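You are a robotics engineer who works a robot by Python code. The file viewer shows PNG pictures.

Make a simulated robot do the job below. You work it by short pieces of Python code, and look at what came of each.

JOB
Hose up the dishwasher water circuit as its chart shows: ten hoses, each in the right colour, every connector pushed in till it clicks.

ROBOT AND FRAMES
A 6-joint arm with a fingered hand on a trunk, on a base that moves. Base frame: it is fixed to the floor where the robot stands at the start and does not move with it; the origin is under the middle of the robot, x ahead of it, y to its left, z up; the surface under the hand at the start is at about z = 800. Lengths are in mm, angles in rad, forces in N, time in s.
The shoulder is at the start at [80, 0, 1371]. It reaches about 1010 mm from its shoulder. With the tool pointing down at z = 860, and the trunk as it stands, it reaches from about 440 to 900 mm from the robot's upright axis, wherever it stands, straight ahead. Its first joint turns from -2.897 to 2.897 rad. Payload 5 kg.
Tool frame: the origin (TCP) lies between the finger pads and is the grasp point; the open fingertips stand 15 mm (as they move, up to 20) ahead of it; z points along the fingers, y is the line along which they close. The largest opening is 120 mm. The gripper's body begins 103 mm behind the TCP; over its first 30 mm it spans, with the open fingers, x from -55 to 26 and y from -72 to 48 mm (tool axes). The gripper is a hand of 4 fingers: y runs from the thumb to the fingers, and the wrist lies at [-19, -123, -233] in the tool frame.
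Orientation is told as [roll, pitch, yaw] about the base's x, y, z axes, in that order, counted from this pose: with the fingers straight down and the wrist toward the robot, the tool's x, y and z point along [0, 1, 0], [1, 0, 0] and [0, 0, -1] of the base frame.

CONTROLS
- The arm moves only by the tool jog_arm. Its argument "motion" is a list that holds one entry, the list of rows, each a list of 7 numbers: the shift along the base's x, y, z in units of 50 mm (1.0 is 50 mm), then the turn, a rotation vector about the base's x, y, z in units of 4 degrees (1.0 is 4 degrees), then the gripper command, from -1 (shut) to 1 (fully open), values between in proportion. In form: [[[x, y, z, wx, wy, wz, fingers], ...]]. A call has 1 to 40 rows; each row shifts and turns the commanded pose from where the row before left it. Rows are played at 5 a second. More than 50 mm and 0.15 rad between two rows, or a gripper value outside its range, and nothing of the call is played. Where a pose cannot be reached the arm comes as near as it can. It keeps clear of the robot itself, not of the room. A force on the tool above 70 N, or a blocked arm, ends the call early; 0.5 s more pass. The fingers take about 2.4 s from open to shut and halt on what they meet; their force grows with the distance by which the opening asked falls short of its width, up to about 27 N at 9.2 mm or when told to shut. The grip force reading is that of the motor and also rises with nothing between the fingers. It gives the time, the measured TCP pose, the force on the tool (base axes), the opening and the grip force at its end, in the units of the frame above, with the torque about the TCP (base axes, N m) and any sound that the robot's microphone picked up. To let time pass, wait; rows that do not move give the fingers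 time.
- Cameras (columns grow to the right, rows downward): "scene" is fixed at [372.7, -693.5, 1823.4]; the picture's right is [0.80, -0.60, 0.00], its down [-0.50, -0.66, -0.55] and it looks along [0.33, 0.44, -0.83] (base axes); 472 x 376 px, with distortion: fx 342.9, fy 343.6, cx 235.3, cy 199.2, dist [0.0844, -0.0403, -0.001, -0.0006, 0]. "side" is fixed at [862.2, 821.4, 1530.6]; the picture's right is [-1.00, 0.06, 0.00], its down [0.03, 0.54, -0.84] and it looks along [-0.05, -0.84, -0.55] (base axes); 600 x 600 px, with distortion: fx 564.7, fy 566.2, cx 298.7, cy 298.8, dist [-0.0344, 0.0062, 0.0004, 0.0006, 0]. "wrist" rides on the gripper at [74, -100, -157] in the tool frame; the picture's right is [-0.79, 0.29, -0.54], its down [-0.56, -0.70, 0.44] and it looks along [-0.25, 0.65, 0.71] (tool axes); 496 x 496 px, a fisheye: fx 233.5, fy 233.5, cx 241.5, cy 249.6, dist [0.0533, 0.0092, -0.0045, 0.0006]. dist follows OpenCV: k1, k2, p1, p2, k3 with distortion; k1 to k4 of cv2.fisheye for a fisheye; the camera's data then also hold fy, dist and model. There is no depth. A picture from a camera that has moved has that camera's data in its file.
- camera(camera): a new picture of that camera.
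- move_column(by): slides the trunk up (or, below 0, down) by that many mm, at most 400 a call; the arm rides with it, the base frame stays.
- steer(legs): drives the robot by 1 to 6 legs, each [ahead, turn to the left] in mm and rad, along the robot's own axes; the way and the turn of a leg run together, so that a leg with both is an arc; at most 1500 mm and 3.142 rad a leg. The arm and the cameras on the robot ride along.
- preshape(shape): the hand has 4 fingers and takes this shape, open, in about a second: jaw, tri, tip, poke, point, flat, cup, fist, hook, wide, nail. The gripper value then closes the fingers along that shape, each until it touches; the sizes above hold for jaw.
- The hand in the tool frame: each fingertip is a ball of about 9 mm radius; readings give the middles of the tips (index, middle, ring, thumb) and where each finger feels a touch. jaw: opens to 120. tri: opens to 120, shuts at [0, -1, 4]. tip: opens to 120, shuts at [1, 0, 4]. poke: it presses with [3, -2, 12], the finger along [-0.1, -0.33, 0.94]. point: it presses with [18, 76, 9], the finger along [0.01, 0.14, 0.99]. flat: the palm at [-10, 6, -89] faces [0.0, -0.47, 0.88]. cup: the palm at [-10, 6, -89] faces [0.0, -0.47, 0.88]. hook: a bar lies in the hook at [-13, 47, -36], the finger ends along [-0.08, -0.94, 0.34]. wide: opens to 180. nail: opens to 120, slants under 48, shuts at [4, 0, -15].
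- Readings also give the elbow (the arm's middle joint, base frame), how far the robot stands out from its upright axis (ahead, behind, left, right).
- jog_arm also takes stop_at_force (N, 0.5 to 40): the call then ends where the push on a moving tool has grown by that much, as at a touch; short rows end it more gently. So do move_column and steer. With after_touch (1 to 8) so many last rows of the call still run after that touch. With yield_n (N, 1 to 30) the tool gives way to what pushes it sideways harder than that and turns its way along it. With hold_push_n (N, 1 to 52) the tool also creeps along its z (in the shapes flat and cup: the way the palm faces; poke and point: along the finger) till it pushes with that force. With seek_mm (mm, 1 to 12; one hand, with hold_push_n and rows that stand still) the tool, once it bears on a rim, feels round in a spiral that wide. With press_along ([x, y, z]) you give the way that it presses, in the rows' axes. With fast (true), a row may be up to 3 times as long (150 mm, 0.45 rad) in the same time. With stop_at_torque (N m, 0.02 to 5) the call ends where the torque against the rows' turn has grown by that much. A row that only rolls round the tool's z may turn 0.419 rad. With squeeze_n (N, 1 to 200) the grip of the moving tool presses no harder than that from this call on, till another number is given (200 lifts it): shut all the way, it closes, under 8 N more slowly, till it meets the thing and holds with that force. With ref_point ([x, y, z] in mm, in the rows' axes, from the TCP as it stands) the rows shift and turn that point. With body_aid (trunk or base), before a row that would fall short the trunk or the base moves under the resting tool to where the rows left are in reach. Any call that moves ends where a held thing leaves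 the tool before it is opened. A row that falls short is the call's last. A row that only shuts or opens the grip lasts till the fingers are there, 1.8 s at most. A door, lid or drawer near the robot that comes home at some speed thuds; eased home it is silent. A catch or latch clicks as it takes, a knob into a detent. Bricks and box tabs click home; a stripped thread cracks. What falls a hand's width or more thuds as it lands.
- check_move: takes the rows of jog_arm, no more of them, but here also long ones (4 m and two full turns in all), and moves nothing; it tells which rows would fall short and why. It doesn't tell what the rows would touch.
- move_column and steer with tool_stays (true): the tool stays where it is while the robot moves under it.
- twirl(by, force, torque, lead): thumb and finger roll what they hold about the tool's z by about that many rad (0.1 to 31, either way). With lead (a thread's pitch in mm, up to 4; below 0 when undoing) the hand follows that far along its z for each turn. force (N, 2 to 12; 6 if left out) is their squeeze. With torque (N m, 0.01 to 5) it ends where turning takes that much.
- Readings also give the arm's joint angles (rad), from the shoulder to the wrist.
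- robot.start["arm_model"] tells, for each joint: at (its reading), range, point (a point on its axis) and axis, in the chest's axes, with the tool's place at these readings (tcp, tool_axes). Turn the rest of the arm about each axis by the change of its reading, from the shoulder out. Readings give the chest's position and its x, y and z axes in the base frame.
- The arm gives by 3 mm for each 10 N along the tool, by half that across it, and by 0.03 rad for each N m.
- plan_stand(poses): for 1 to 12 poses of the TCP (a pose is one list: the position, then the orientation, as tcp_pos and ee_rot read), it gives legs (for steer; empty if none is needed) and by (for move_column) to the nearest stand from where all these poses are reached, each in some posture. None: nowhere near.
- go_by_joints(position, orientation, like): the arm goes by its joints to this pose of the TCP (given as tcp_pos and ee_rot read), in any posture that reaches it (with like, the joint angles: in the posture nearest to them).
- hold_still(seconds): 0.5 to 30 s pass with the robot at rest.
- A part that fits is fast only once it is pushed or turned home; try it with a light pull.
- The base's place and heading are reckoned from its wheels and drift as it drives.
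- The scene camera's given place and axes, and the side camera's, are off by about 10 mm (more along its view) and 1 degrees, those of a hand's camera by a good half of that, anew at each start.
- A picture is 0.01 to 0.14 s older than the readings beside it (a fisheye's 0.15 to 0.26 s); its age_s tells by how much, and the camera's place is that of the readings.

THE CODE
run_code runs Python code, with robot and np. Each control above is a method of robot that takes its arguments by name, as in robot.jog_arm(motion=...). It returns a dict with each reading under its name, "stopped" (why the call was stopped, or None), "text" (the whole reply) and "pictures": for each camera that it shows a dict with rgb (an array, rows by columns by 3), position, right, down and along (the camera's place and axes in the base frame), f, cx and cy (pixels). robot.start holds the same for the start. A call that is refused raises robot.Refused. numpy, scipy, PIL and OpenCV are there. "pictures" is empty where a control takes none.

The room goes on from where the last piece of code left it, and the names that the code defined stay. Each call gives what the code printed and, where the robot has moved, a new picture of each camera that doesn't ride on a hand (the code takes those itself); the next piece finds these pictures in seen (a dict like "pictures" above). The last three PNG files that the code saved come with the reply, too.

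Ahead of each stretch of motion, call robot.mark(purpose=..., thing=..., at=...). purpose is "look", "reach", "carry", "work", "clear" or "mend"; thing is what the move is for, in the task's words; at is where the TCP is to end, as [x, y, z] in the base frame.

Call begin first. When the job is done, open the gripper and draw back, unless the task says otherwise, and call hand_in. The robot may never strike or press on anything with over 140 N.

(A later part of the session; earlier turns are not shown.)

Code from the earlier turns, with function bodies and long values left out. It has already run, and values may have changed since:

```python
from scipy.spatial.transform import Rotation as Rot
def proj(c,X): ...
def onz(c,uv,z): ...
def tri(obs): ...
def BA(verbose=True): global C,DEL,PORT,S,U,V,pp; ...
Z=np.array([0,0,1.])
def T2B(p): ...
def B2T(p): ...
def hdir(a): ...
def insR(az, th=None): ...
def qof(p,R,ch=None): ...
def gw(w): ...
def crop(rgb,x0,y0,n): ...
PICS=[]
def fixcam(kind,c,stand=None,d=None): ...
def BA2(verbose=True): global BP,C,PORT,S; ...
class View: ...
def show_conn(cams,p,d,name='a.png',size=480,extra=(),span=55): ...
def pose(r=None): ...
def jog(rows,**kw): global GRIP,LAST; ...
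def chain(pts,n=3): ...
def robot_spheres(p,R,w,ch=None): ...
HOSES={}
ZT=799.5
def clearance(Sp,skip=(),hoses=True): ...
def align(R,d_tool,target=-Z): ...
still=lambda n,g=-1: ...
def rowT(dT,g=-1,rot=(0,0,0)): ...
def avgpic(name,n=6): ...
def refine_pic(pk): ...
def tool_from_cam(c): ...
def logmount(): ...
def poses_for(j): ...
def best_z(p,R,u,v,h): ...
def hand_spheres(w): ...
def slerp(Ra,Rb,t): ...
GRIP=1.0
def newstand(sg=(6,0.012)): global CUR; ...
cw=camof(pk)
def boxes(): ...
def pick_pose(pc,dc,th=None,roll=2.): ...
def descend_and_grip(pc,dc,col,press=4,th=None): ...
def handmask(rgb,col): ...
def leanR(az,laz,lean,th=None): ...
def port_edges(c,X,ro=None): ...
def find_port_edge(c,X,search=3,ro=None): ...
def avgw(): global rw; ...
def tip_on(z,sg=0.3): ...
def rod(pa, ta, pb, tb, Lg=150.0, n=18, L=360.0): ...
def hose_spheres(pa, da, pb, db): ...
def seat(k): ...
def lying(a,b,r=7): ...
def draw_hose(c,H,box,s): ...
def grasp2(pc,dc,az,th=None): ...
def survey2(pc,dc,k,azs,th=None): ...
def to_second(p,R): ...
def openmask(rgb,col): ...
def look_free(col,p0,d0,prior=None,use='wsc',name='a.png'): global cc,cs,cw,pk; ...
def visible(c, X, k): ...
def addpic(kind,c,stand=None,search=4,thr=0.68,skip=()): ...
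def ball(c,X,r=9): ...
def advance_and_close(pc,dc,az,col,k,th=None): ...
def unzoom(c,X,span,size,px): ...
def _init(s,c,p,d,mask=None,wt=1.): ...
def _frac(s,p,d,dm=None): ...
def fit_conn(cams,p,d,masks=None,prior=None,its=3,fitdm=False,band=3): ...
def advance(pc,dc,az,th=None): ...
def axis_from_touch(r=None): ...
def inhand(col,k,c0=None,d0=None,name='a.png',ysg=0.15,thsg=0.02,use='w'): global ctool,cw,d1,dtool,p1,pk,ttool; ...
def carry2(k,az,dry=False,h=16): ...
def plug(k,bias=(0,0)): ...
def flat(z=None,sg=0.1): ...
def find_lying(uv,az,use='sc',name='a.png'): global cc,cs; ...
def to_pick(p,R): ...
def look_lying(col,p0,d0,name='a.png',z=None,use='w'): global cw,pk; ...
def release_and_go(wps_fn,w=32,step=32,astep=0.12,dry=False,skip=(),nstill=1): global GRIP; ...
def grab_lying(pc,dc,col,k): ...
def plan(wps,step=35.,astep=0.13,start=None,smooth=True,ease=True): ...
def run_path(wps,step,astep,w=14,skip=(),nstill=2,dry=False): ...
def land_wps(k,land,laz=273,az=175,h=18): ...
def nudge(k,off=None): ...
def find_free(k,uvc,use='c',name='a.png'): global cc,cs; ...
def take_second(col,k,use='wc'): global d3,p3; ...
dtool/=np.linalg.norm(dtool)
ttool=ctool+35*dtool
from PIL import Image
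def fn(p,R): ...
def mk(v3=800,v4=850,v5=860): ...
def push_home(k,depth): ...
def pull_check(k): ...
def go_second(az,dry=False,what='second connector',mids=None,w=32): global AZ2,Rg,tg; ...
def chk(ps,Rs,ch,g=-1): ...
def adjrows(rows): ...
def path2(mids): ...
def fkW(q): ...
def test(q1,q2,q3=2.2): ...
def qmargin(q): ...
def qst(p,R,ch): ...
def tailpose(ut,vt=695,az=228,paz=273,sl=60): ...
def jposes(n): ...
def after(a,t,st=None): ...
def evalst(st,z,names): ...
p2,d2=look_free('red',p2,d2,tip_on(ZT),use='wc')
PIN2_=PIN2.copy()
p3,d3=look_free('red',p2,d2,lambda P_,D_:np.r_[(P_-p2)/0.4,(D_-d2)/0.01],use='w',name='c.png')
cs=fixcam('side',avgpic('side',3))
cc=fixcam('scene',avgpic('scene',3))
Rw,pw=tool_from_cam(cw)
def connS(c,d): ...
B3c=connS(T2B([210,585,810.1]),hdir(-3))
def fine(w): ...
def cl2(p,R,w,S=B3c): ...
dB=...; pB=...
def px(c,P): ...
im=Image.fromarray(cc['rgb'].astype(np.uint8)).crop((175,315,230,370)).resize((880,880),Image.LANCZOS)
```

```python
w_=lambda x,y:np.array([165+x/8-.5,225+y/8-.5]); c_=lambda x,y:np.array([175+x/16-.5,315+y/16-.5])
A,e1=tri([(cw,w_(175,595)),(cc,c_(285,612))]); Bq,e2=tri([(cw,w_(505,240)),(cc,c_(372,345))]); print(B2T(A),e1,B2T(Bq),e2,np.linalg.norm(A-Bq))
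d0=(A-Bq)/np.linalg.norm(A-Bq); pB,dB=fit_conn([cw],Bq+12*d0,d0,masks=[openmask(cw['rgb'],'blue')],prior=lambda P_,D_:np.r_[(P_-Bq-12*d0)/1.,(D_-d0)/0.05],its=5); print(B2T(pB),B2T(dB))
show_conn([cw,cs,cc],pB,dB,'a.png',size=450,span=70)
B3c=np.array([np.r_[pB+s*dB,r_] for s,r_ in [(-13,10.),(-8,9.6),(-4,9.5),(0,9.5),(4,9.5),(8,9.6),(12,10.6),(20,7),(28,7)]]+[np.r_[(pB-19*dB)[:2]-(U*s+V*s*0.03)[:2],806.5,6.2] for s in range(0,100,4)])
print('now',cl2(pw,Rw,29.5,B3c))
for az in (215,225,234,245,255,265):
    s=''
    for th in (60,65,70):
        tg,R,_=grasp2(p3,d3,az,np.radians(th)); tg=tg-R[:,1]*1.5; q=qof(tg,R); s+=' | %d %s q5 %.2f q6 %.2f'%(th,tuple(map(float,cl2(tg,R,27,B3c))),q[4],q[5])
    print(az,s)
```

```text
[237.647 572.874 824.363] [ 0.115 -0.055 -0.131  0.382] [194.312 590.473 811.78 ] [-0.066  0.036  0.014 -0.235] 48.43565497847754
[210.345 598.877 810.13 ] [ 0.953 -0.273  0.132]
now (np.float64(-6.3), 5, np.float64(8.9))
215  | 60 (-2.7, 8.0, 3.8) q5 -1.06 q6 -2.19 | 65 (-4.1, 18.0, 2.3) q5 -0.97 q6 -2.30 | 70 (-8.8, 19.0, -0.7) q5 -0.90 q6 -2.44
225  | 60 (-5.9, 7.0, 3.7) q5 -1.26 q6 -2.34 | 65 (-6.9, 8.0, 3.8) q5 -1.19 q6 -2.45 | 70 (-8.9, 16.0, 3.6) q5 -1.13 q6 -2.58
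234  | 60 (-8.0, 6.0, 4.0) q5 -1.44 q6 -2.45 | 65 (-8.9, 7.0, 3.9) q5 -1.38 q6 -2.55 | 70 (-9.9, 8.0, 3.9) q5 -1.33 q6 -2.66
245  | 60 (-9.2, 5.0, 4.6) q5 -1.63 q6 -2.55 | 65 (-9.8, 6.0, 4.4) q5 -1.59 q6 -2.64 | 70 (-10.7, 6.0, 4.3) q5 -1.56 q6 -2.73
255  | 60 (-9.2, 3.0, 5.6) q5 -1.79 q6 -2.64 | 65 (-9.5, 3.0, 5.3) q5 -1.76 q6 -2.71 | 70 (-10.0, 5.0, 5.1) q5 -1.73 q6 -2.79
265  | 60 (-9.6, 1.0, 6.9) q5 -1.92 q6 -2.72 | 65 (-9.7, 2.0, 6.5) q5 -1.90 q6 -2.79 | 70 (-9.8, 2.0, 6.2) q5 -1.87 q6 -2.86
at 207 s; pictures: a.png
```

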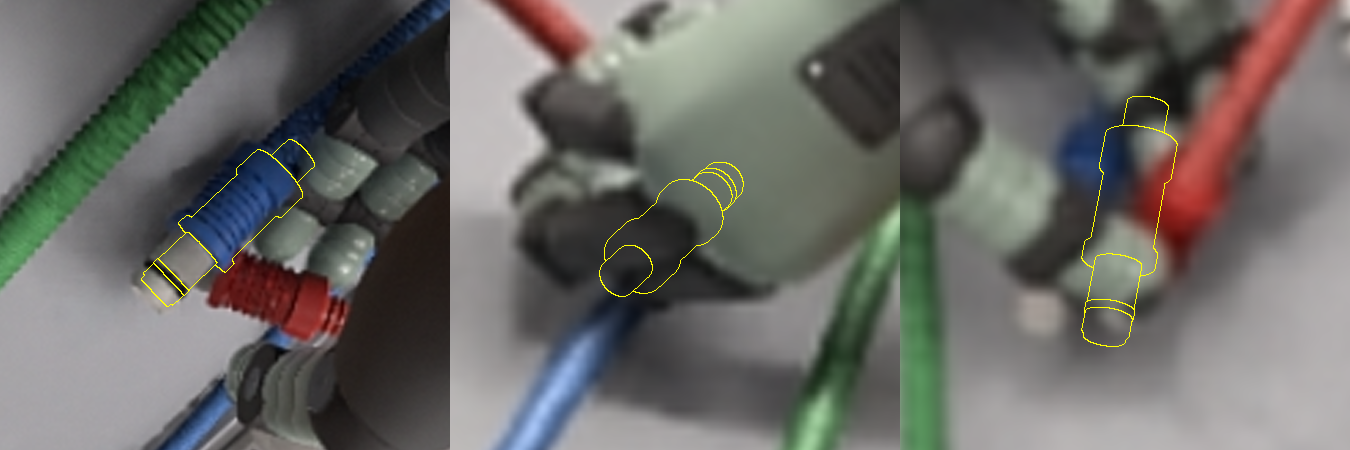

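```python
dh=d0.copy(); dh[2]=0; dh/=np.linalg.norm(dh); pB=Bq+12*dh; pB[2]=810.1
hb=B2T(onz(cw,w_(620,110),806.5)[0]); hb2=B2T(onz(cw,(600/2,385/2),806.5)[0]); print(hb,hb2)
a=B2T(pB-19*dh); line=[np.r_[T2B(a*(1-s)+hb*s)[:2],807,6.2] for s in np.linspace(0,1,5)]+[np.r_[T2B(hb*(1-s)+hb2*s)[:2],806,6.2] for s in np.linspace(0,1,25)]
B3c=np.array([np.r_[pB+s*dh,r_] for s,r_ in [(-11,10.6),(-8,9.6),(-4,9.5),(0,9.5),(4,9.5),(8,9.6),(12,10.6),(20,7),(28,7)]]+line)
print('now',cl2(pw,Rw,29.5,B3c))
for az in (215,225,234,245,255,265):
    s=''
    for th in (58,62,66,70):
        tg,R,_=grasp2(p3,d3,az,np.radians(th)); tg=tg-R[:,1]*1.5; q=qof(tg,R); s+=' | %d %s q5 %.2f'%(th,tuple(map(float,cl2(tg,R,27,B3c))),q[4])
    print(az,s)
```

```text
[176.575 597.009 806.5  ] [108.21  611.953 806.5  ]
now (np.float64(-0.8), 12, np.float64(8.9))
215  | 58 (3.4, 18.0, 3.8) q5 -1.10 | 62 (-0.3, 19.0, 3.7) q5 -1.03 | 66 (-4.3, 19.0, 1.7) q5 -0.96 | 70 (-8.0, 19.0, -0.7) q5 -0.90
225  | 58 (1.3, 16.0, 3.8) q5 -1.29 | 62 (-1.5, 16.0, 3.7) q5 -1.23 | 66 (-4.1, 16.0, 3.8) q5 -1.18 | 70 (-6.8, 16.0, 3.6) q5 -1.13
234  | 58 (0.8, 8.0, 4.0) q5 -1.46 | 62 (-1.1, 13.0, 3.9) q5 -1.42 | 66 (-3.2, 13.0, 3.9) q5 -1.37 | 70 (-5.3, 13.0, 3.9) q5 -1.33
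245  | 58 (-2.4, 8.0, 4.7) q5 -1.65 | 62 (-3.3, 8.0, 4.6) q5 -1.62 | 66 (-4.3, 9.0, 4.4) q5 -1.58 | 70 (-5.4, 9.0, 4.3) q5 -1.56
255  | 58 (-4.0, 7.0, 5.7) q5 -1.80 | 62 (-4.8, 8.0, 5.5) q5 -1.77 | 66 (-5.8, 8.0, 5.2) q5 -1.75 | 70 (-6.7, 8.0, 5.1) q5 -1.73
265  | 58 (-4.3, 6.0, 7.0) q5 -1.93 | 62 (-5.0, 6.0, 6.7) q5 -1.91 | 66 (-5.7, 7.0, 6.4) q5 -1.89 | 70 (-6.5, 7.0, 6.2) q5 -1.87
at 207 s; pictures: none, as the robot has not moved
```

```python
PIN2=np.array([-0.3,1.2,-1.6]); tg0,R0_,_=grasp2(p2,d2,234); PIN2=np.array([0.5,1.8,-2.0])
tg1,R1_,_=grasp2(p3,d3,231,np.radians(62)); PIN2=PIN2_
print(cl2(tg1,R1_,28,B3c),B2T(tg1-tg0),B2T(tg1-pw))
dl=B2T(tg1-tg0); rot=Rot.from_matrix(R1_@R0_.T).as_rotvec()
robot.mark(purpose='mend',thing='second connector of the red hose',at=tg1.tolist())
r=jog([rowT(dl*0.3+[0,0,2.5],GRIP,rot*0.5),rowT(dl*0.4+[0,0,0],GRIP,rot*0.5),rowT(dl*0.3-[0,0,2.5],GRIP)]+still(2,GRIP))
p2,d2=p3,d3
p3,d3=look_free('red',p2,d2,lambda P_,D_:np.r_[(P_-p2)/0.5,(D_-d2)/0.015],use='w',name='c.png'); PICS.pop()
```

```text
(np.float64(-0.1), 13, np.float64(4.5)) [ 2.72   1.684 -0.243] [ 5.842  2.797 -4.88 ]
t 208.5 tcp(T) [222.3 613.1 839.3] F(T) [-0.5 -2.9 11.9] M(T) [-0.26  0.6   0.18] w 31.7 gf 0.2 tips [10.7, 25.3, 5.0] [-0.5, -24.8, 3.1] stopped None
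   | mean force: [-2.08, 2.16, 12.3]
   | touch: [[20.1, 28.7, -11.4], -, -, -]
   | joints allow a turn about the tool's z of: [1.571, -1.047]
ports [] conn [226.  612.1 833.6] [ 0.41  -0.333 -0.849] in tool [ 4.  -0.4  5.6] [0.828 0.068 0.557] vis-read [-1.  -0.4 -0.7]
at 209 s; pictures: scene, side, c.png
```

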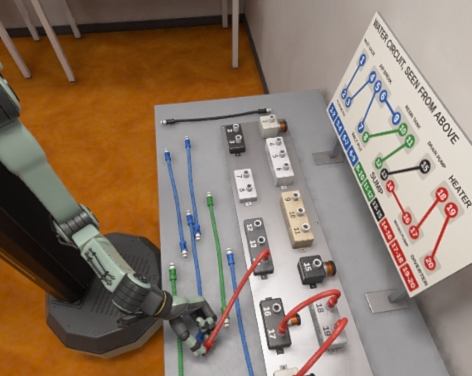

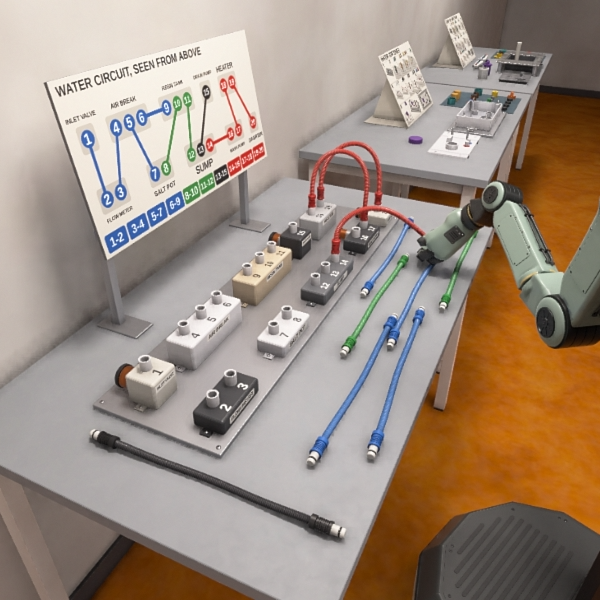

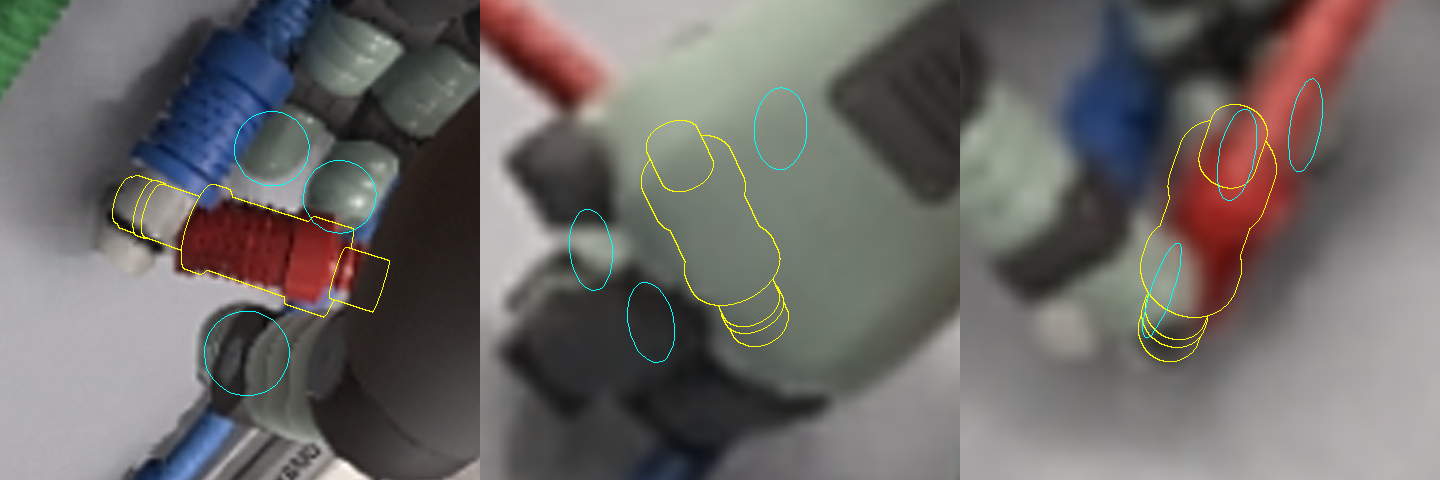

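```python
p,R=pose()
robot.mark(purpose='mend',thing='blue hose end out of the way',at=(p+T2B([-19,-30,18])).tolist())
r=jog([rowT([-4,-6,2],GRIP),rowT([-8,-12,0],GRIP),rowT([-7,-12,0],GRIP),rowT([0,1,10],GRIP),rowT([2,4,10],GRIP)]+still(2,GRIP))
cs=fixcam('side',avgpic('side',3)); cc=fixcam('scene',avgpic('scene',3))
p2,d2=look_free('red',p3,d2,tip_on(ZT),use='wc')
Image.fromarray(cw['rgb'].astype(np.uint8)).resize((992,992),Image.LANCZOS).save('b.png')
```

```text
t 210.1 tcp(T) [204.6 588.6 854.4] F(T) [0.7 0.5 0.5] M(T) [0.01 0.   0.  ] w 30.6 gf 0.1 tips [11.2, 24.6, 5.0] [-0.5, -24.8, 3.1] stopped None
   | mean force: [0.19, 0.08, 0.17]
   | joints allow a turn about the tool's z of: [1.745, -0.873]
ports [] conn [228.  612.5 831. ] [ 0.439 -0.483 -0.758] in tool [-1.9  9.9 39.2] [ 0.884 -0.068  0.463] vis-read [ 0.1 -0.1 -0.7]
at 210 s; pictures: scene, side, a.png, b.png
```

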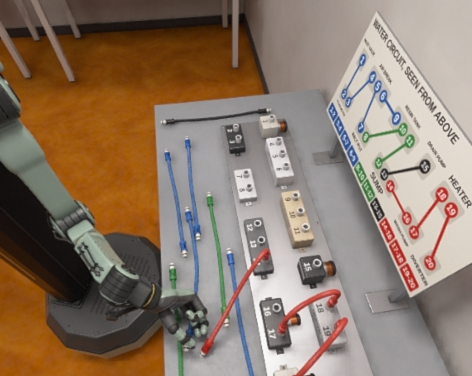

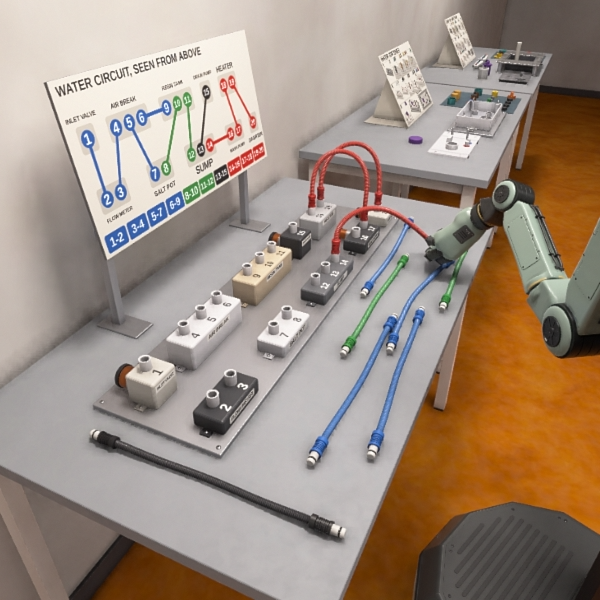

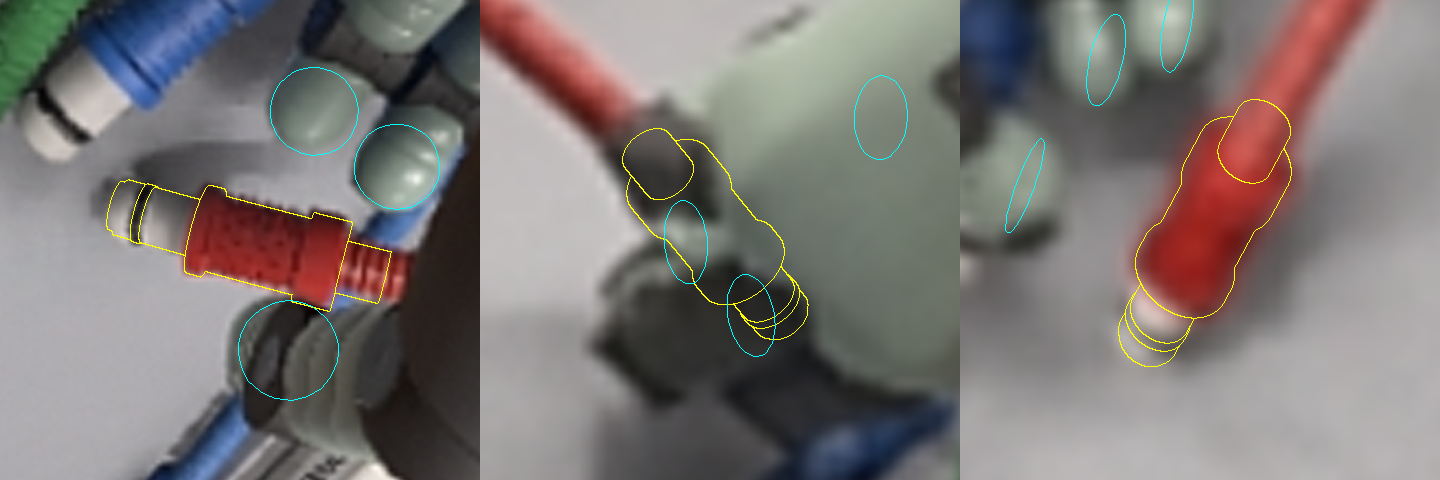

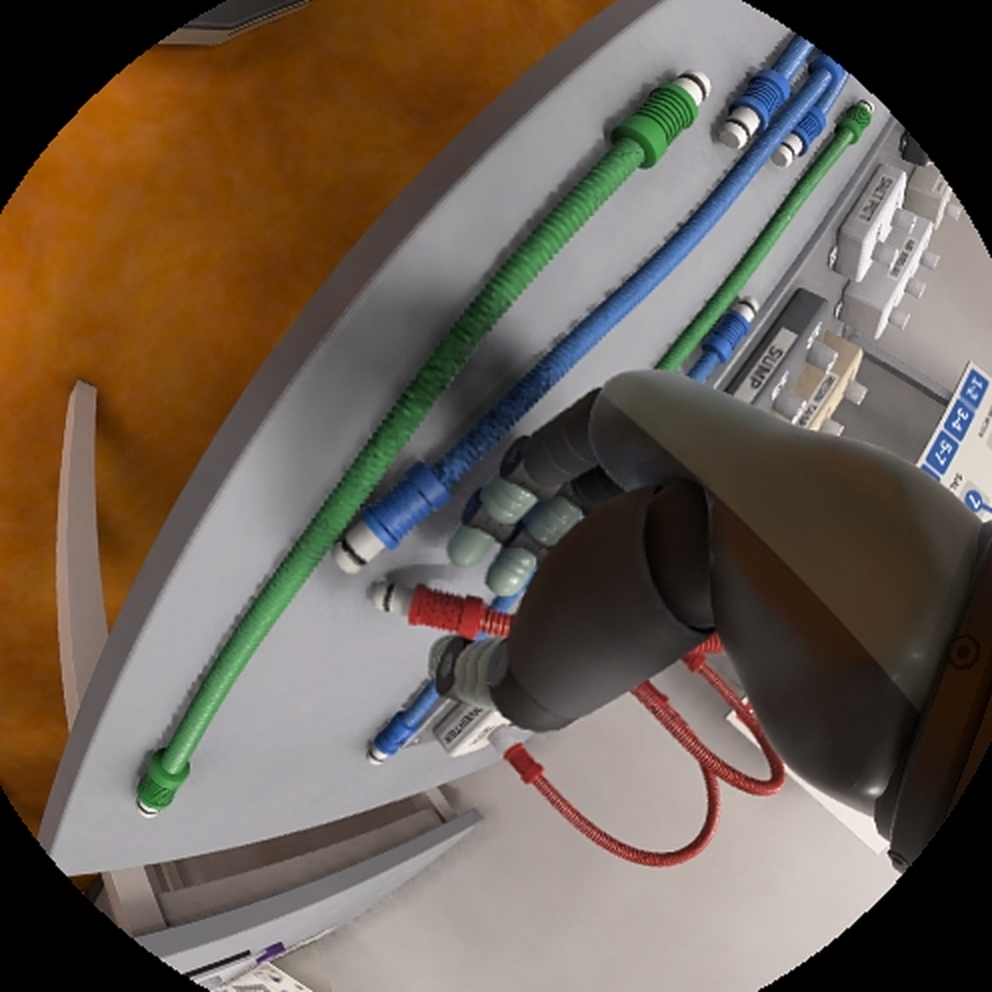

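```python
ta=onz(cw,(346/2,556/2),810)[0]; tb=onz(cw,(432/2,482/2),810)[0]; print(B2T(ta),B2T(tb))
dh=(ta-tb)/np.linalg.norm(ta-tb); pB,dB=fit_conn([cw],ta-33*dh,dh,masks=[openmask(cw['rgb'],'blue')],prior=flat(None,0.05),its=5); print(B2T(pB),B2T(dB))
show_conn([cw,cs,cc],pB,dB,'a.png',size=400,span=70)
pts=[B2T(pB-19*dB)]+[B2T(onz(cw,(x/2,y/2),806)[0]) for x,y in ((500,420),(560,362),(650,275),(720,200))]; print(np.round(pts))
line=[np.r_[T2B(a*(1-s)+b*s)[:2],807,6.2] for a,b in zip(pts[:-1],pts[1:]) for s in np.linspace(0,1,10)]
B3c=np.array([np.r_[pB+s*dB,r_] for s,r_ in [(-11,10.6),(-8,9.6),(-4,9.5),(0,9.5),(4,9.5),(8,9.6),(12,10.6),(20,7),(28,7)]]+line)
for az in (225,234,245,255):
    s=''
    for th in (66,70,74):
        tg,R,_=grasp2(p2,d2,az,np.radians(th)); q=qof(tg,R); s+=' | %d %s q5 %.2f q6 %.2f'%(th,tuple(map(float,cl2(tg,R,29,B3c))),q[4],q[5])
    print(az,s)
```

```text
[224.093 555.441 810.   ] [178.164 569.578 810.   ]
[194.505 565.742 810.004] [ 0.969 -0.245 -0.001]
[[176. 570. 810.]
 [139. 584. 806.]
 [100. 591. 806.]
 [ 32. 601. 806.]
 [-36. 606. 806.]]
225  | 66 (4.1, 22.0, 1.7) q5 -1.17 q6 -2.49 | 70 (-0.5, 22.0, 0.1) q5 -1.12 q6 -2.59 | 74 (-5.0, 22.0, -2.1) q5 -1.08 q6 -2.70
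234  | 66 (6.6, 19.0, 2.0) q5 -1.36 q6 -2.58 | 70 (2.8, 20.0, 2.0) q5 -1.32 q6 -2.67 | 74 (-0.9, 20.0, 2.0) q5 -1.29 q6 -2.76
245  | 66 (8.4, 17.0, 2.6) q5 -1.58 q6 -2.66 | 70 (5.5, 17.0, 2.5) q5 -1.55 q6 -2.74 | 74 (2.3, 17.0, 2.5) q5 -1.52 q6 -2.82
255  | 66 (5.9, 15.0, 3.7) q5 -1.75 q6 -2.74 | 70 (3.2, 16.0, 3.5) q5 -1.72 q6 -2.80 | 74 (0.4, 16.0, 3.3) q5 -1.70 q6 -2.87
at 210 s; pictures: a.png
```

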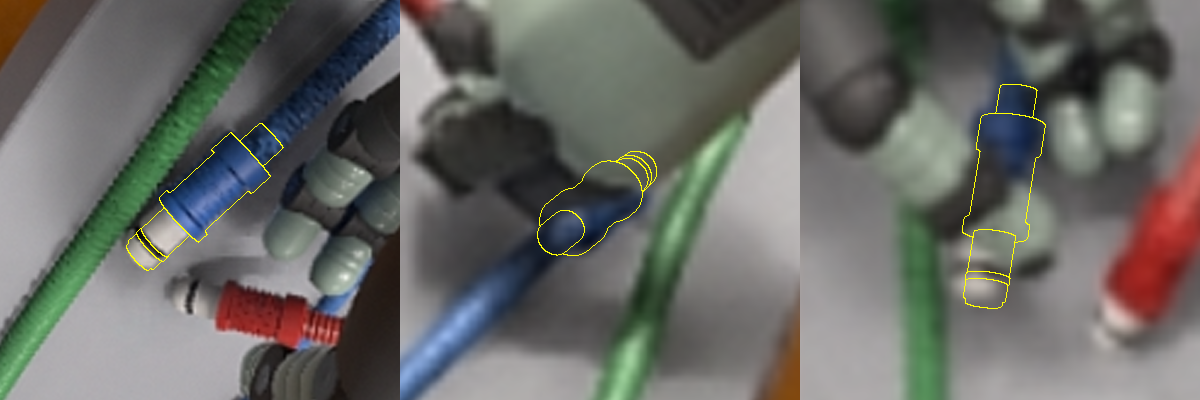

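```python
Rw,pw=tool_from_cam(cw); T2=np.radians(69); AZ2=243
PIN2=np.array([0.,0.5,-1.8]); tg1,R1_,_=grasp2(p2,d2,AZ2); PIN2=PIN2_
dl=tg1-pw; ax=R1_[:,2]; lat=dl-ax*(dl@ax); al=ax*(dl@ax); rot=Rot.from_matrix(R1_@Rw.T).as_rotvec(); print(B2T(lat),dl@ax)
fr=[(0.35,0.25,0.6),(0.75,0.55,1),(1,0.8,1),(1,1,1)]
redS=connS(p2,d2)[:10]
for a,b,c in fr:
    P=pw+lat*a+al*b; R_=Rot.from_rotvec(rot*c).as_matrix()@Rw; print(cl2(P,R_,29,B3c),cl2(P,R_,29,redS))
F=np.diff(np.array([(0,0,0)]+fr),axis=0)
robot.mark(purpose='reach',thing='second connector of the red hose',at=tg1.tolist())
r=jog([rowT(B2T(lat*a+al*b),GRIP,rot*c) for a,b,c in F]+still(2,GRIP))
p3,d3=look_free('red',p2,d2,lambda P_,D_:np.r_[(P_-p2)/0.4,(D_-d2)/0.01],use='w',name='c.png'); PICS.pop()
```

```text
[-2.812  2.893 -0.108] 40.454044621951574
(np.float64(9.0), 9, np.float64(18.1)) (np.float64(5.8), 25, np.float64(18.1))
(np.float64(6.7), 12, np.float64(12.1)) (np.float64(2.1), 25, np.float64(12.1))
(np.float64(6.6), 16, np.float64(7.2)) (np.float64(1.6), 25, np.float64(7.2))
(np.float64(6.9), 18, np.float64(3.2)) (np.float64(2.0), 0, np.float64(3.2))
t 211.7 tcp(T) [226.8 617.2 834.8] F(T) [-1.   1.  -0.1] M(T) [0.04 0.   0.02] w 32.1 gf 0.1 tips [11.9, 24.3, 4.5] [-0.5, -24.8, 3.1] stopped None
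   | mean force: [0.08, -0.11, 0.23]
   | joints allow a turn about the tool's z of: [2.269, -0.524]
ports [] conn [229.9 613.5 829.7] [ 0.47  -0.45  -0.759] in tool [5.  1.4 2.2] [ 0.916 -0.008  0.402] vis-read [ 1.5 -1.7 -0.1]
at 212 s; pictures: scene, side, c.png
```

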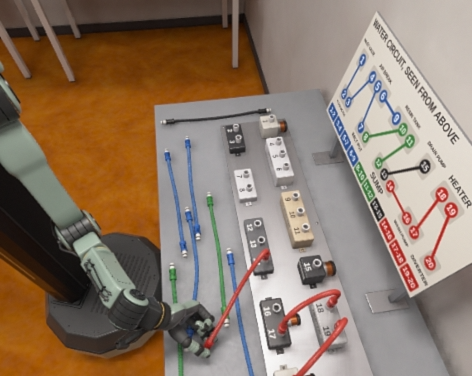

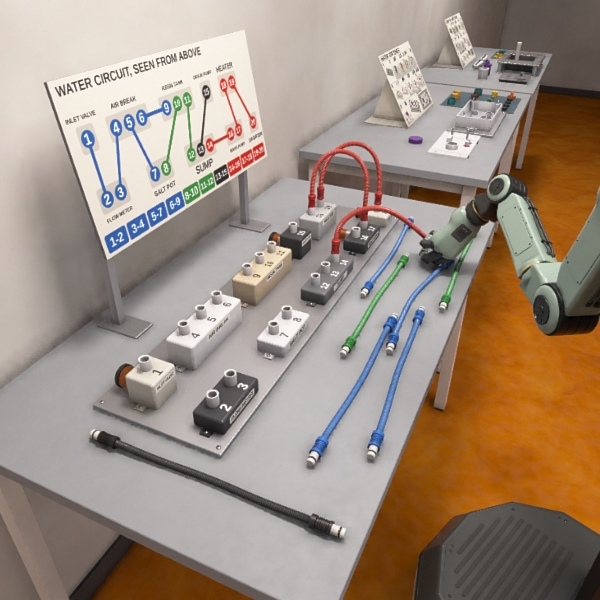

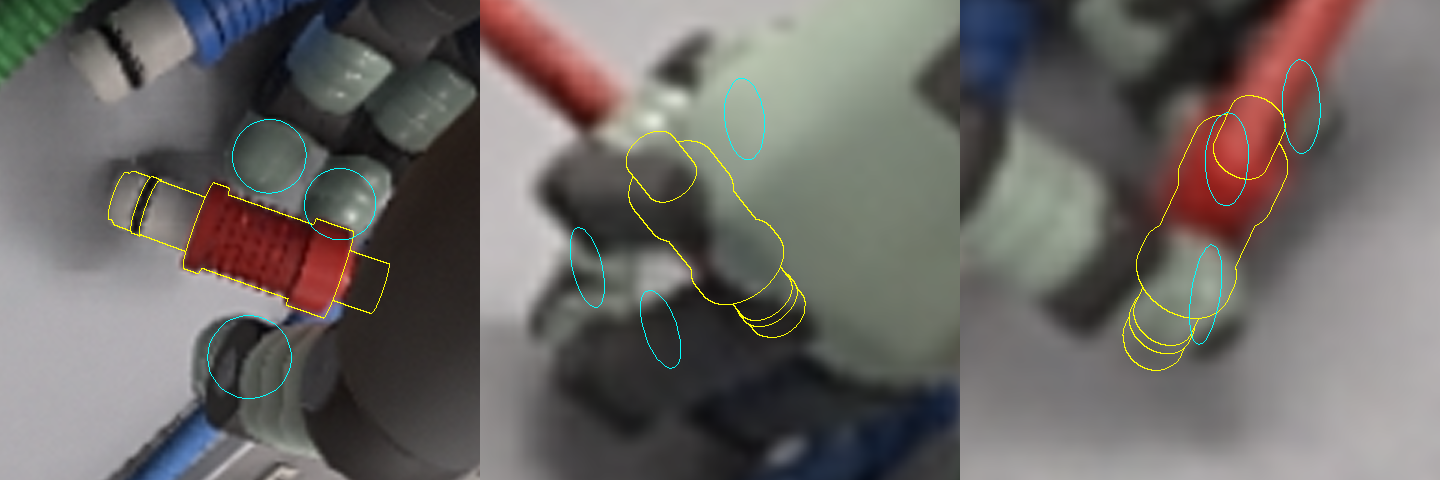

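```python
Rw,pw=tool_from_cam(cw)
r=jog([rowT(B2T(Rw@np.array([0.5,0.8,2.2])),gw(27))]+still(3,-1)); print(r['fingertips'])
if r['gripper_width']>8:
    at=axis_from_touch(); d0=Rw.T@d3; d0[1]=0; d0/=np.linalg.norm(d0)
    inhand('red',16,[4.2,at[1]*0.6,at[2]+0.8],d0,thsg=0.03)
```

```text
t 213.5 tcp(T) [228.4 616.9 832. ] F(T) [-0.3  0.2 -0.5] M(T) [ 0.01 -0.   -0.02] w 13.1 gf 26.4 tips [11.7, 15.4, 4.5] [0.2, -14.8, 2.1] stopped None
   | mean force: [0.12, -0.24, -0.18]
   | touch: [[12.1, 9.8, 3.3], [-8.8, 8.2, 0.4], -, [2.1, -7.6, -0.8]]
   | joints allow a turn about the tool's z of: [2.269, -0.524]
[[11.7, 15.4, 4.5], [-11.0, 12.1, 4.6], [-33.1, -6.6, -73.5], [0.2, -14.8, 2.1]]
ports seen [] touch axis [ 2.5  0.9 -3.5] in tool [ 4.5  1.1 -0. ] [ 0.848 -0.038  0.528] theta 58.1 tip-port [  81.6 -210.1  -64.1] d [ 0.558 -0.331 -0.761] vis-read [-0.1  0.8 -0.2]
at 213 s; pictures: scene, side, a.png
```

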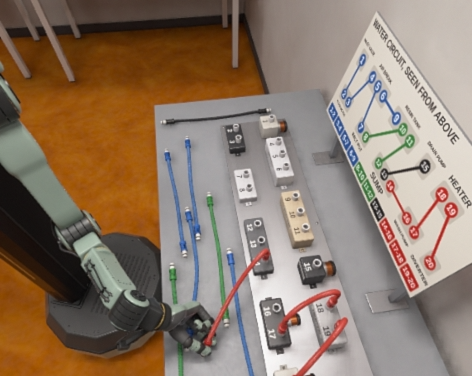

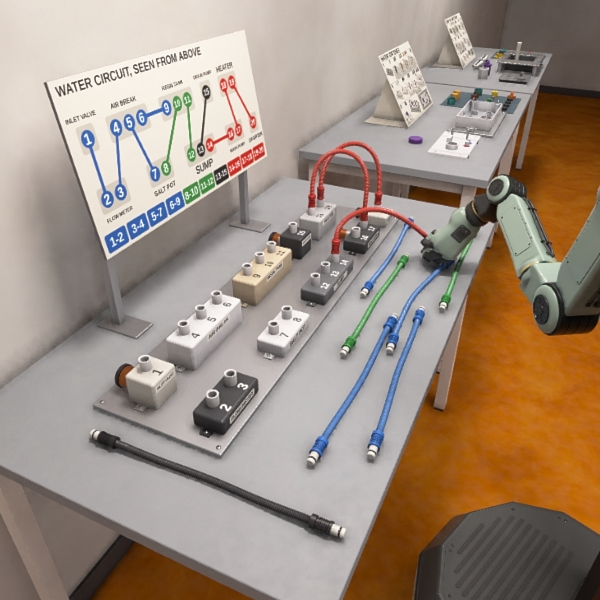

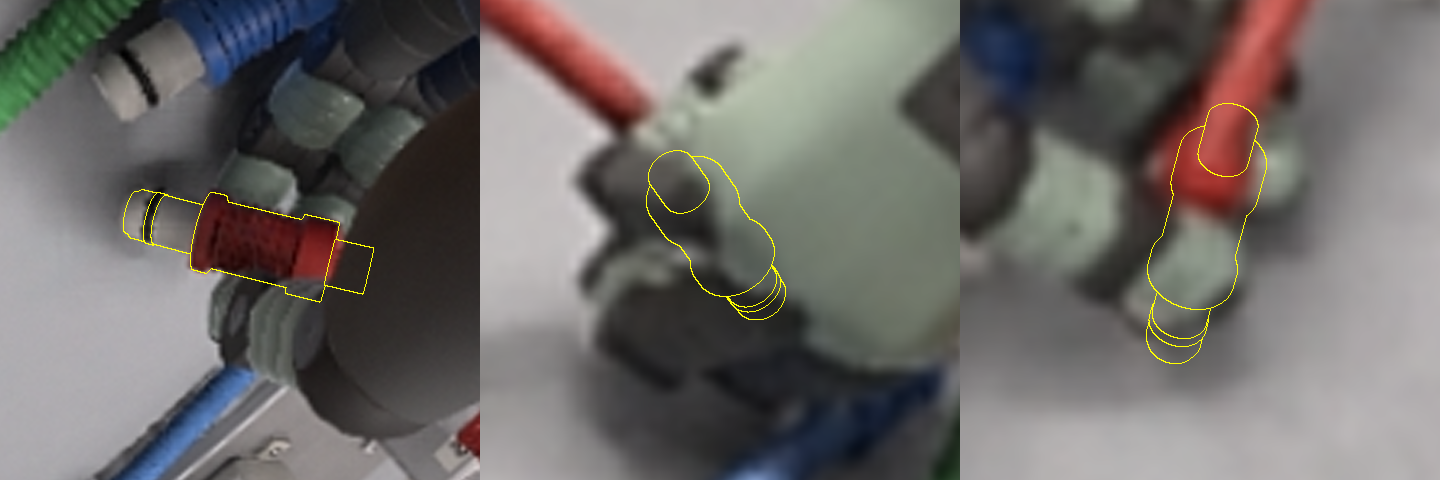

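```python
HOSES['cur']=hose_spheres(seat(14),-Z,seat(16),-Z)[:-4]
for az in (210,220,230,240,250):
    Ri=align(insR(az,np.radians(60)),dtool); s_=PORT[16]-Z*19.5-Ri@ttool
    q=qof(s_,Ri); print(az,clearance(robot_spheres(s_,Ri,32),skip=('port16',))[:3],clearance(robot_spheres(s_+Z*38,Ri,14),skip=('port16','cur'))[:1],q.round(2))
T2=np.radians(60); carry2(16,236,dry=True,h=14)
```

```text
210 [(4.1, 'cur', 34), (22.1, 'blk16', 0), (27.8, 'a18', 20)] [(32.8, 'a18', 20)] [ 0.3   0.26  1.64  0.43 -0.82 -1.63]
220 [(4.1, 'cur', 34), (22.1, 'blk16', 0), (23.5, 'a18', 20)] [(30.4, 'a18', 20)] [ 0.38  0.3   1.6   0.69 -0.93 -1.9 ]
230 [(4.1, 'cur', 34), (19.7, 'a18', 20), (21.9, 'port17', 20)] [(28.5, 'a18', 20)] [ 0.44  0.35  1.52  0.88 -1.08 -2.11]
240 [(4.0, 'cur', 34), (16.8, 'a18', 20), (20.3, 'port17', 20)] [(27.1, 'a18', 21)] [ 0.49  0.42  1.41  1.01 -1.23 -2.29]
250 [(4.0, 'cur', 34), (13.4, 'a18', 22), (19.3, 'port17', 21)] [(24.0, 'a18', 23)] [ 0.53  0.51  1.26  1.1  -1.38 -2.44]
[(5.1, 'B3', 'sph6', 'row0'), (12.9, 'table', 'sph0', 'row0'), (27.0, 'a18', 'sph20', 'row13'), (33.2, 'G1', 'sph11', 'row0')] tip [(7.0, 'port16', 12), (24.1, 'table', 0)] seated [(21.3, 'blk16', 0), (24.1, 'a18', 20)]
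15 rows; qmin [ 0.48  0.21  1.53  0.58 -1.56 -2.68] qmax [ 0.7   0.41  1.78  0.93 -1.22 -2.14] max dq 0.06
at 213 s; pictures: none, as the robot has not moved
```

```python
r=carry2(16,236,h=14)
pw,Rw=inhand('red',16,thsg=0.03)
```

```text
[(5.1, 'B3', 'sph6', 'row0'), (12.9, 'table', 'sph0', 'row0'), (27.0, 'a18', 'sph20', 'row13'), (33.2, 'G1', 'sph11', 'row0')] tip [(7.0, 'port16', 12), (24.1, 'table', 0)] seated [(21.3, 'blk16', 0), (24.1, 'a18', 20)]
15 rows; qmin [ 0.48  0.21  1.53  0.58 -1.56 -2.68] qmax [ 0.7   0.41  1.78  0.93 -1.22 -2.14] max dq 0.06
t 217.0 tcp(T) [170.2 814.1 922.2] F(T) [-0.3 -0.1 -0.3] M(T) [0.04 0.02 0.01] w 12.6 gf 26.6 tips [11.7, 15.4, 4.5] [0.2, -14.8, 2.1] stopped None
   | mean force: [-0.22, -0.93, 0.04]
   | touch: [[11.7, 8.9, 2.3], [-8.8, 7.1, -0.4], -, [2.5, -9.2, -0.2]]
   | joints allow a turn about the tool's z of: [1.396, -1.396]
   err(T) [ 1.4 -0.3  3.6] rot [-0.    -0.004  0.007] q [0.478, 0.41, 0.0, 1.527, 0.942, -1.227, -2.147]
ports seen [13] touch axis [ 2.7 -0.3 -4. ] in tool [ 5.   0.3 -0.9] [ 0.866 -0.018  0.5  ] theta 60.0 tip-port [-0.6 -3.5 17.4] d [-0.036 -0.012 -0.999] vis-read [-0.8 -1.6 -0.2]
at 217 s; pictures: scene, side, a.png
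```

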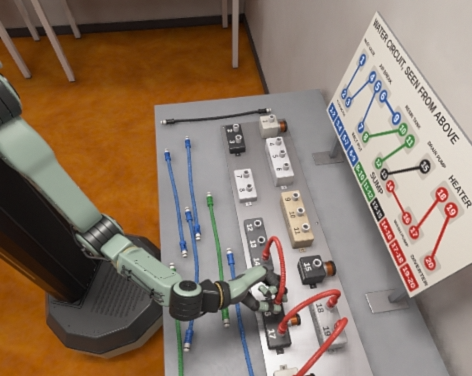

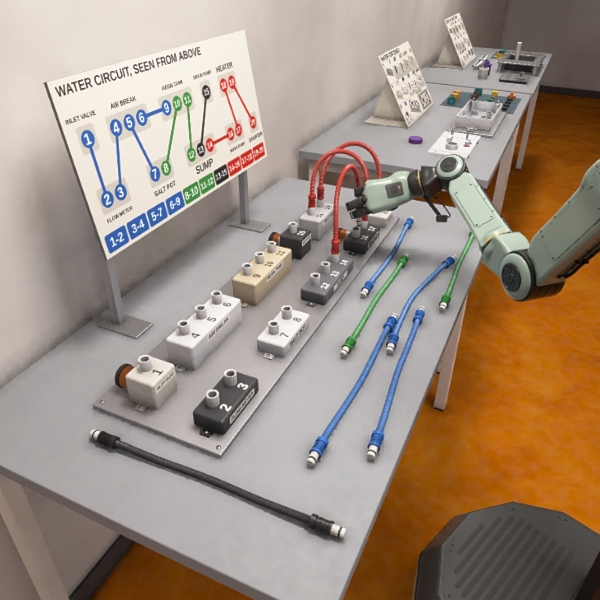

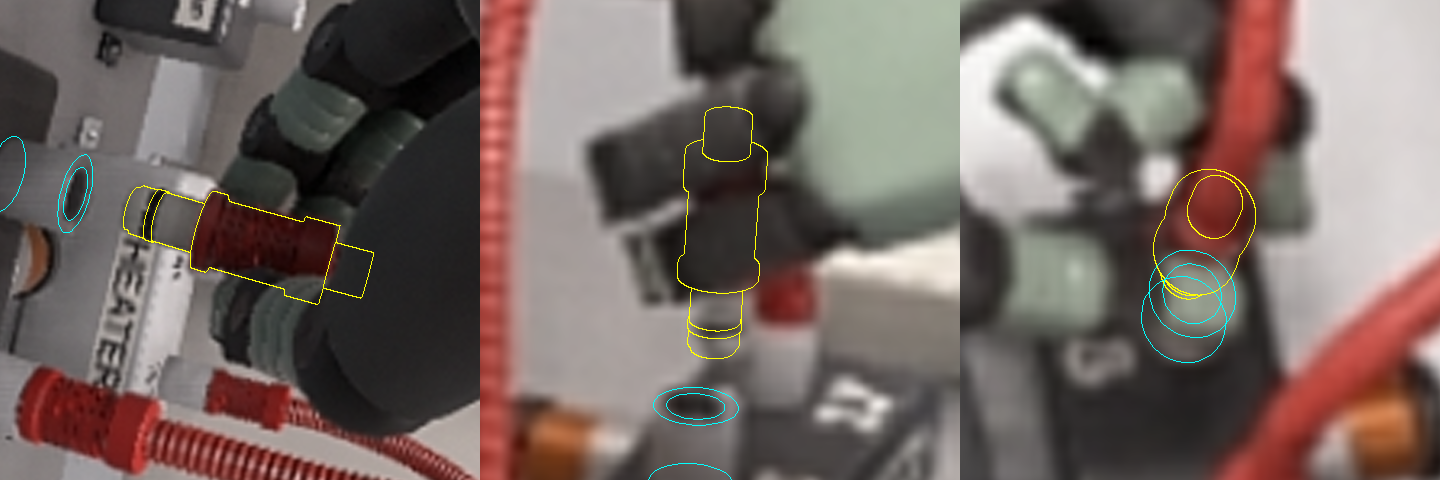

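```python
ok=plug(16)
```

```text
t 218.9 tcp(T) [169.5 819.7 902.9] F(T) [ 0.5 -0.4 -0.1] M(T) [ 0.03 -0.01  0.  ] w 12.3 gf 27.3 tips [11.7, 15.4, 4.5] [-1.5, -15.7, 2.5] stopped stopped in row 7: the force on the tool changed by as much as was asked; the commanded pose now lies on the row's line, as far along as the tool got
   | touch: [[10.1, 8.9, 3.0], [-9.9, 6.5, 0.6], -, [0.8, -9.8, -0.5]]
   | joints allow a turn about the tool's z of: [4.189, -1.396]
   | stopped in row 7: the force on the tool changed by as much as was asked; the commanded pose now lies on the row's line, as far along as the tool got
moved [ -0.8   5.6 -19.3] depth 1.9
AT RIM
at 219 s; pictures: scene, side, b.png
```

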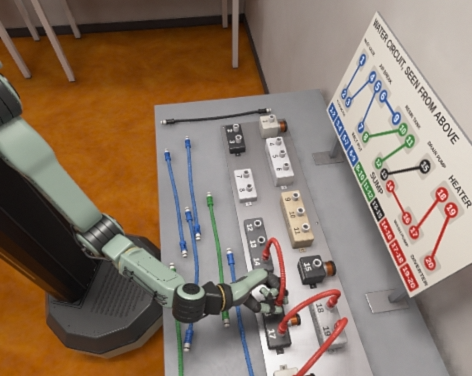

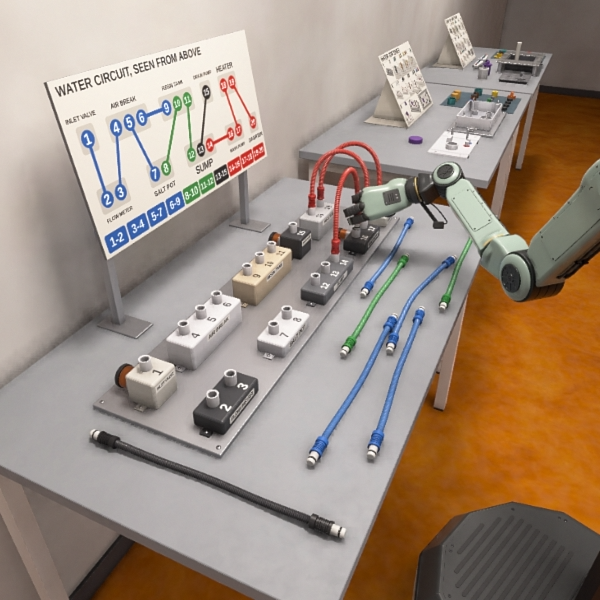

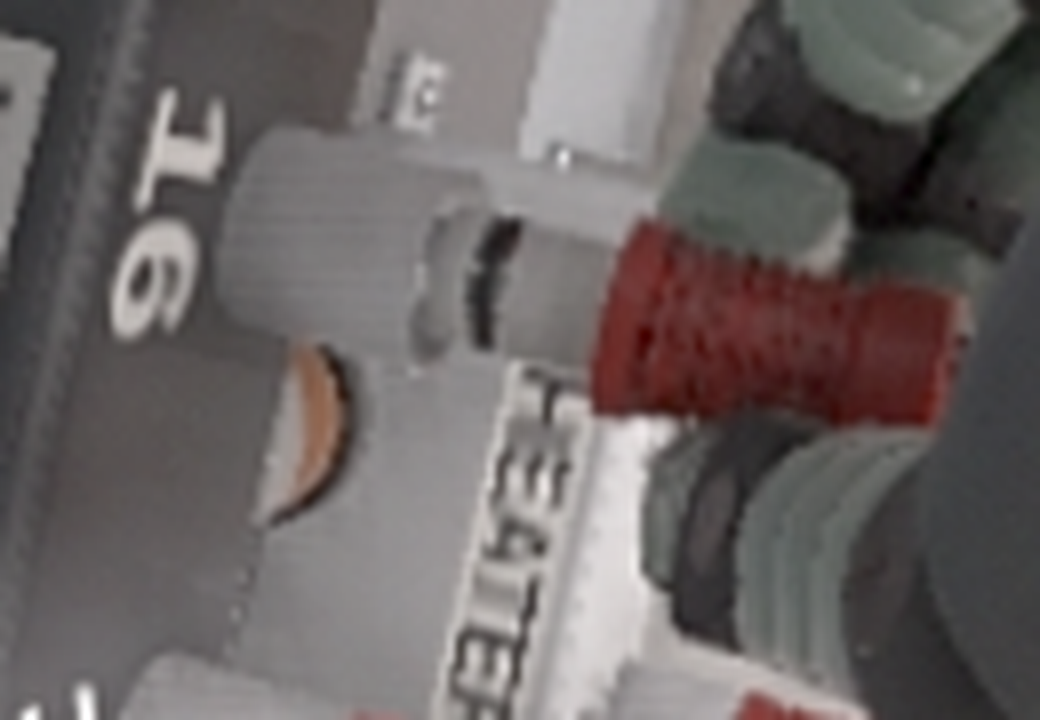

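```python
pw,Rw=inhand('red',16,thsg=0.03,use='ws')
```

```text
ports seen [12, 13] touch axis [ 0.8 -1.3 -3.4] in tool [ 4.6 -0.  -0.8] [ 0.86  -0.019  0.51 ] theta 59.3 tip-port [ 0.4  2.5 -2. ] d [-0.029 -0.004 -1.   ] vis-read [ 0.2 -1.4 -0.6]
at 219 s; pictures: a.png
```

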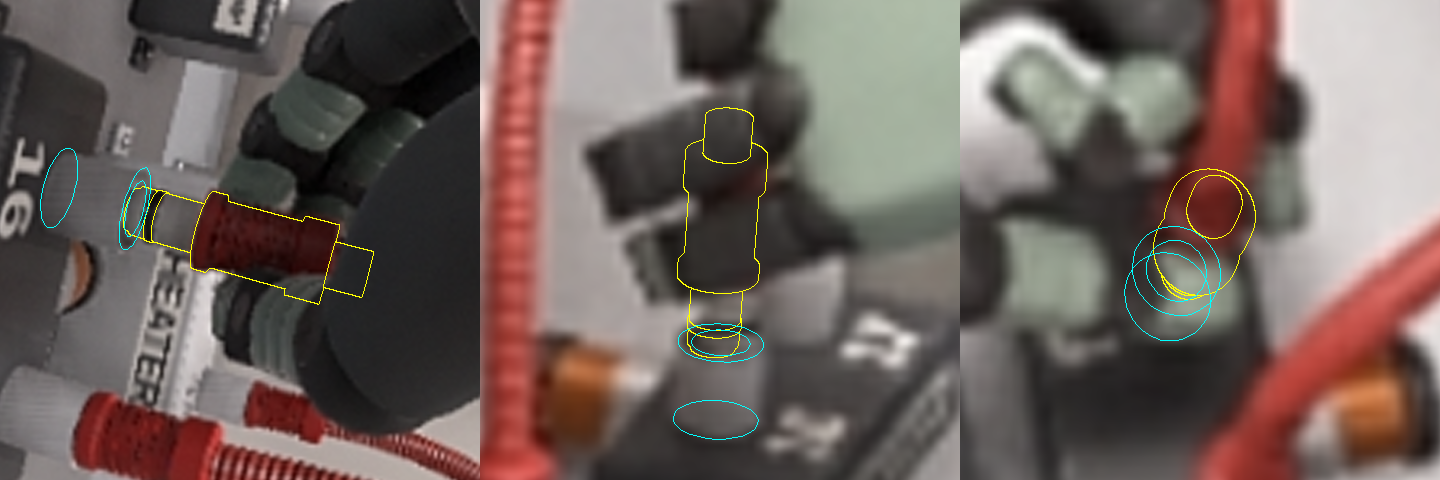

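```python
ok=nudge(16,(0.2,2.2))
```

```text
t 220.5 tcp(T) [169.7 817.  903.4] F(T) [0.5 0.6 0.4] M(T) [0.05 0.01 0.02] w 12.2 gf 27.0 tips [11.7, 15.4, 4.5] [1.0, -14.6, 2.2] stopped stopped in row 5: the force on the tool changed by as much as was asked; the commanded pose now lies on the row's line, as far along as the tool got
   | touch: [[13.1, 9.3, 2.8], [-9.4, 6.1, -1.3], -, [1.7, -8.6, 0.1]]
   | joints allow a turn about the tool's z of: [4.189, -1.396]
   | stopped in row 5: the force on the tool changed by as much as was asked; the commanded pose now lies on the row's line, as far along as the tool got
moved [ 0.2 -2.7  0.5] depth 1.5
AT RIM
at 220 s; pictures: scene, side, b.png
```

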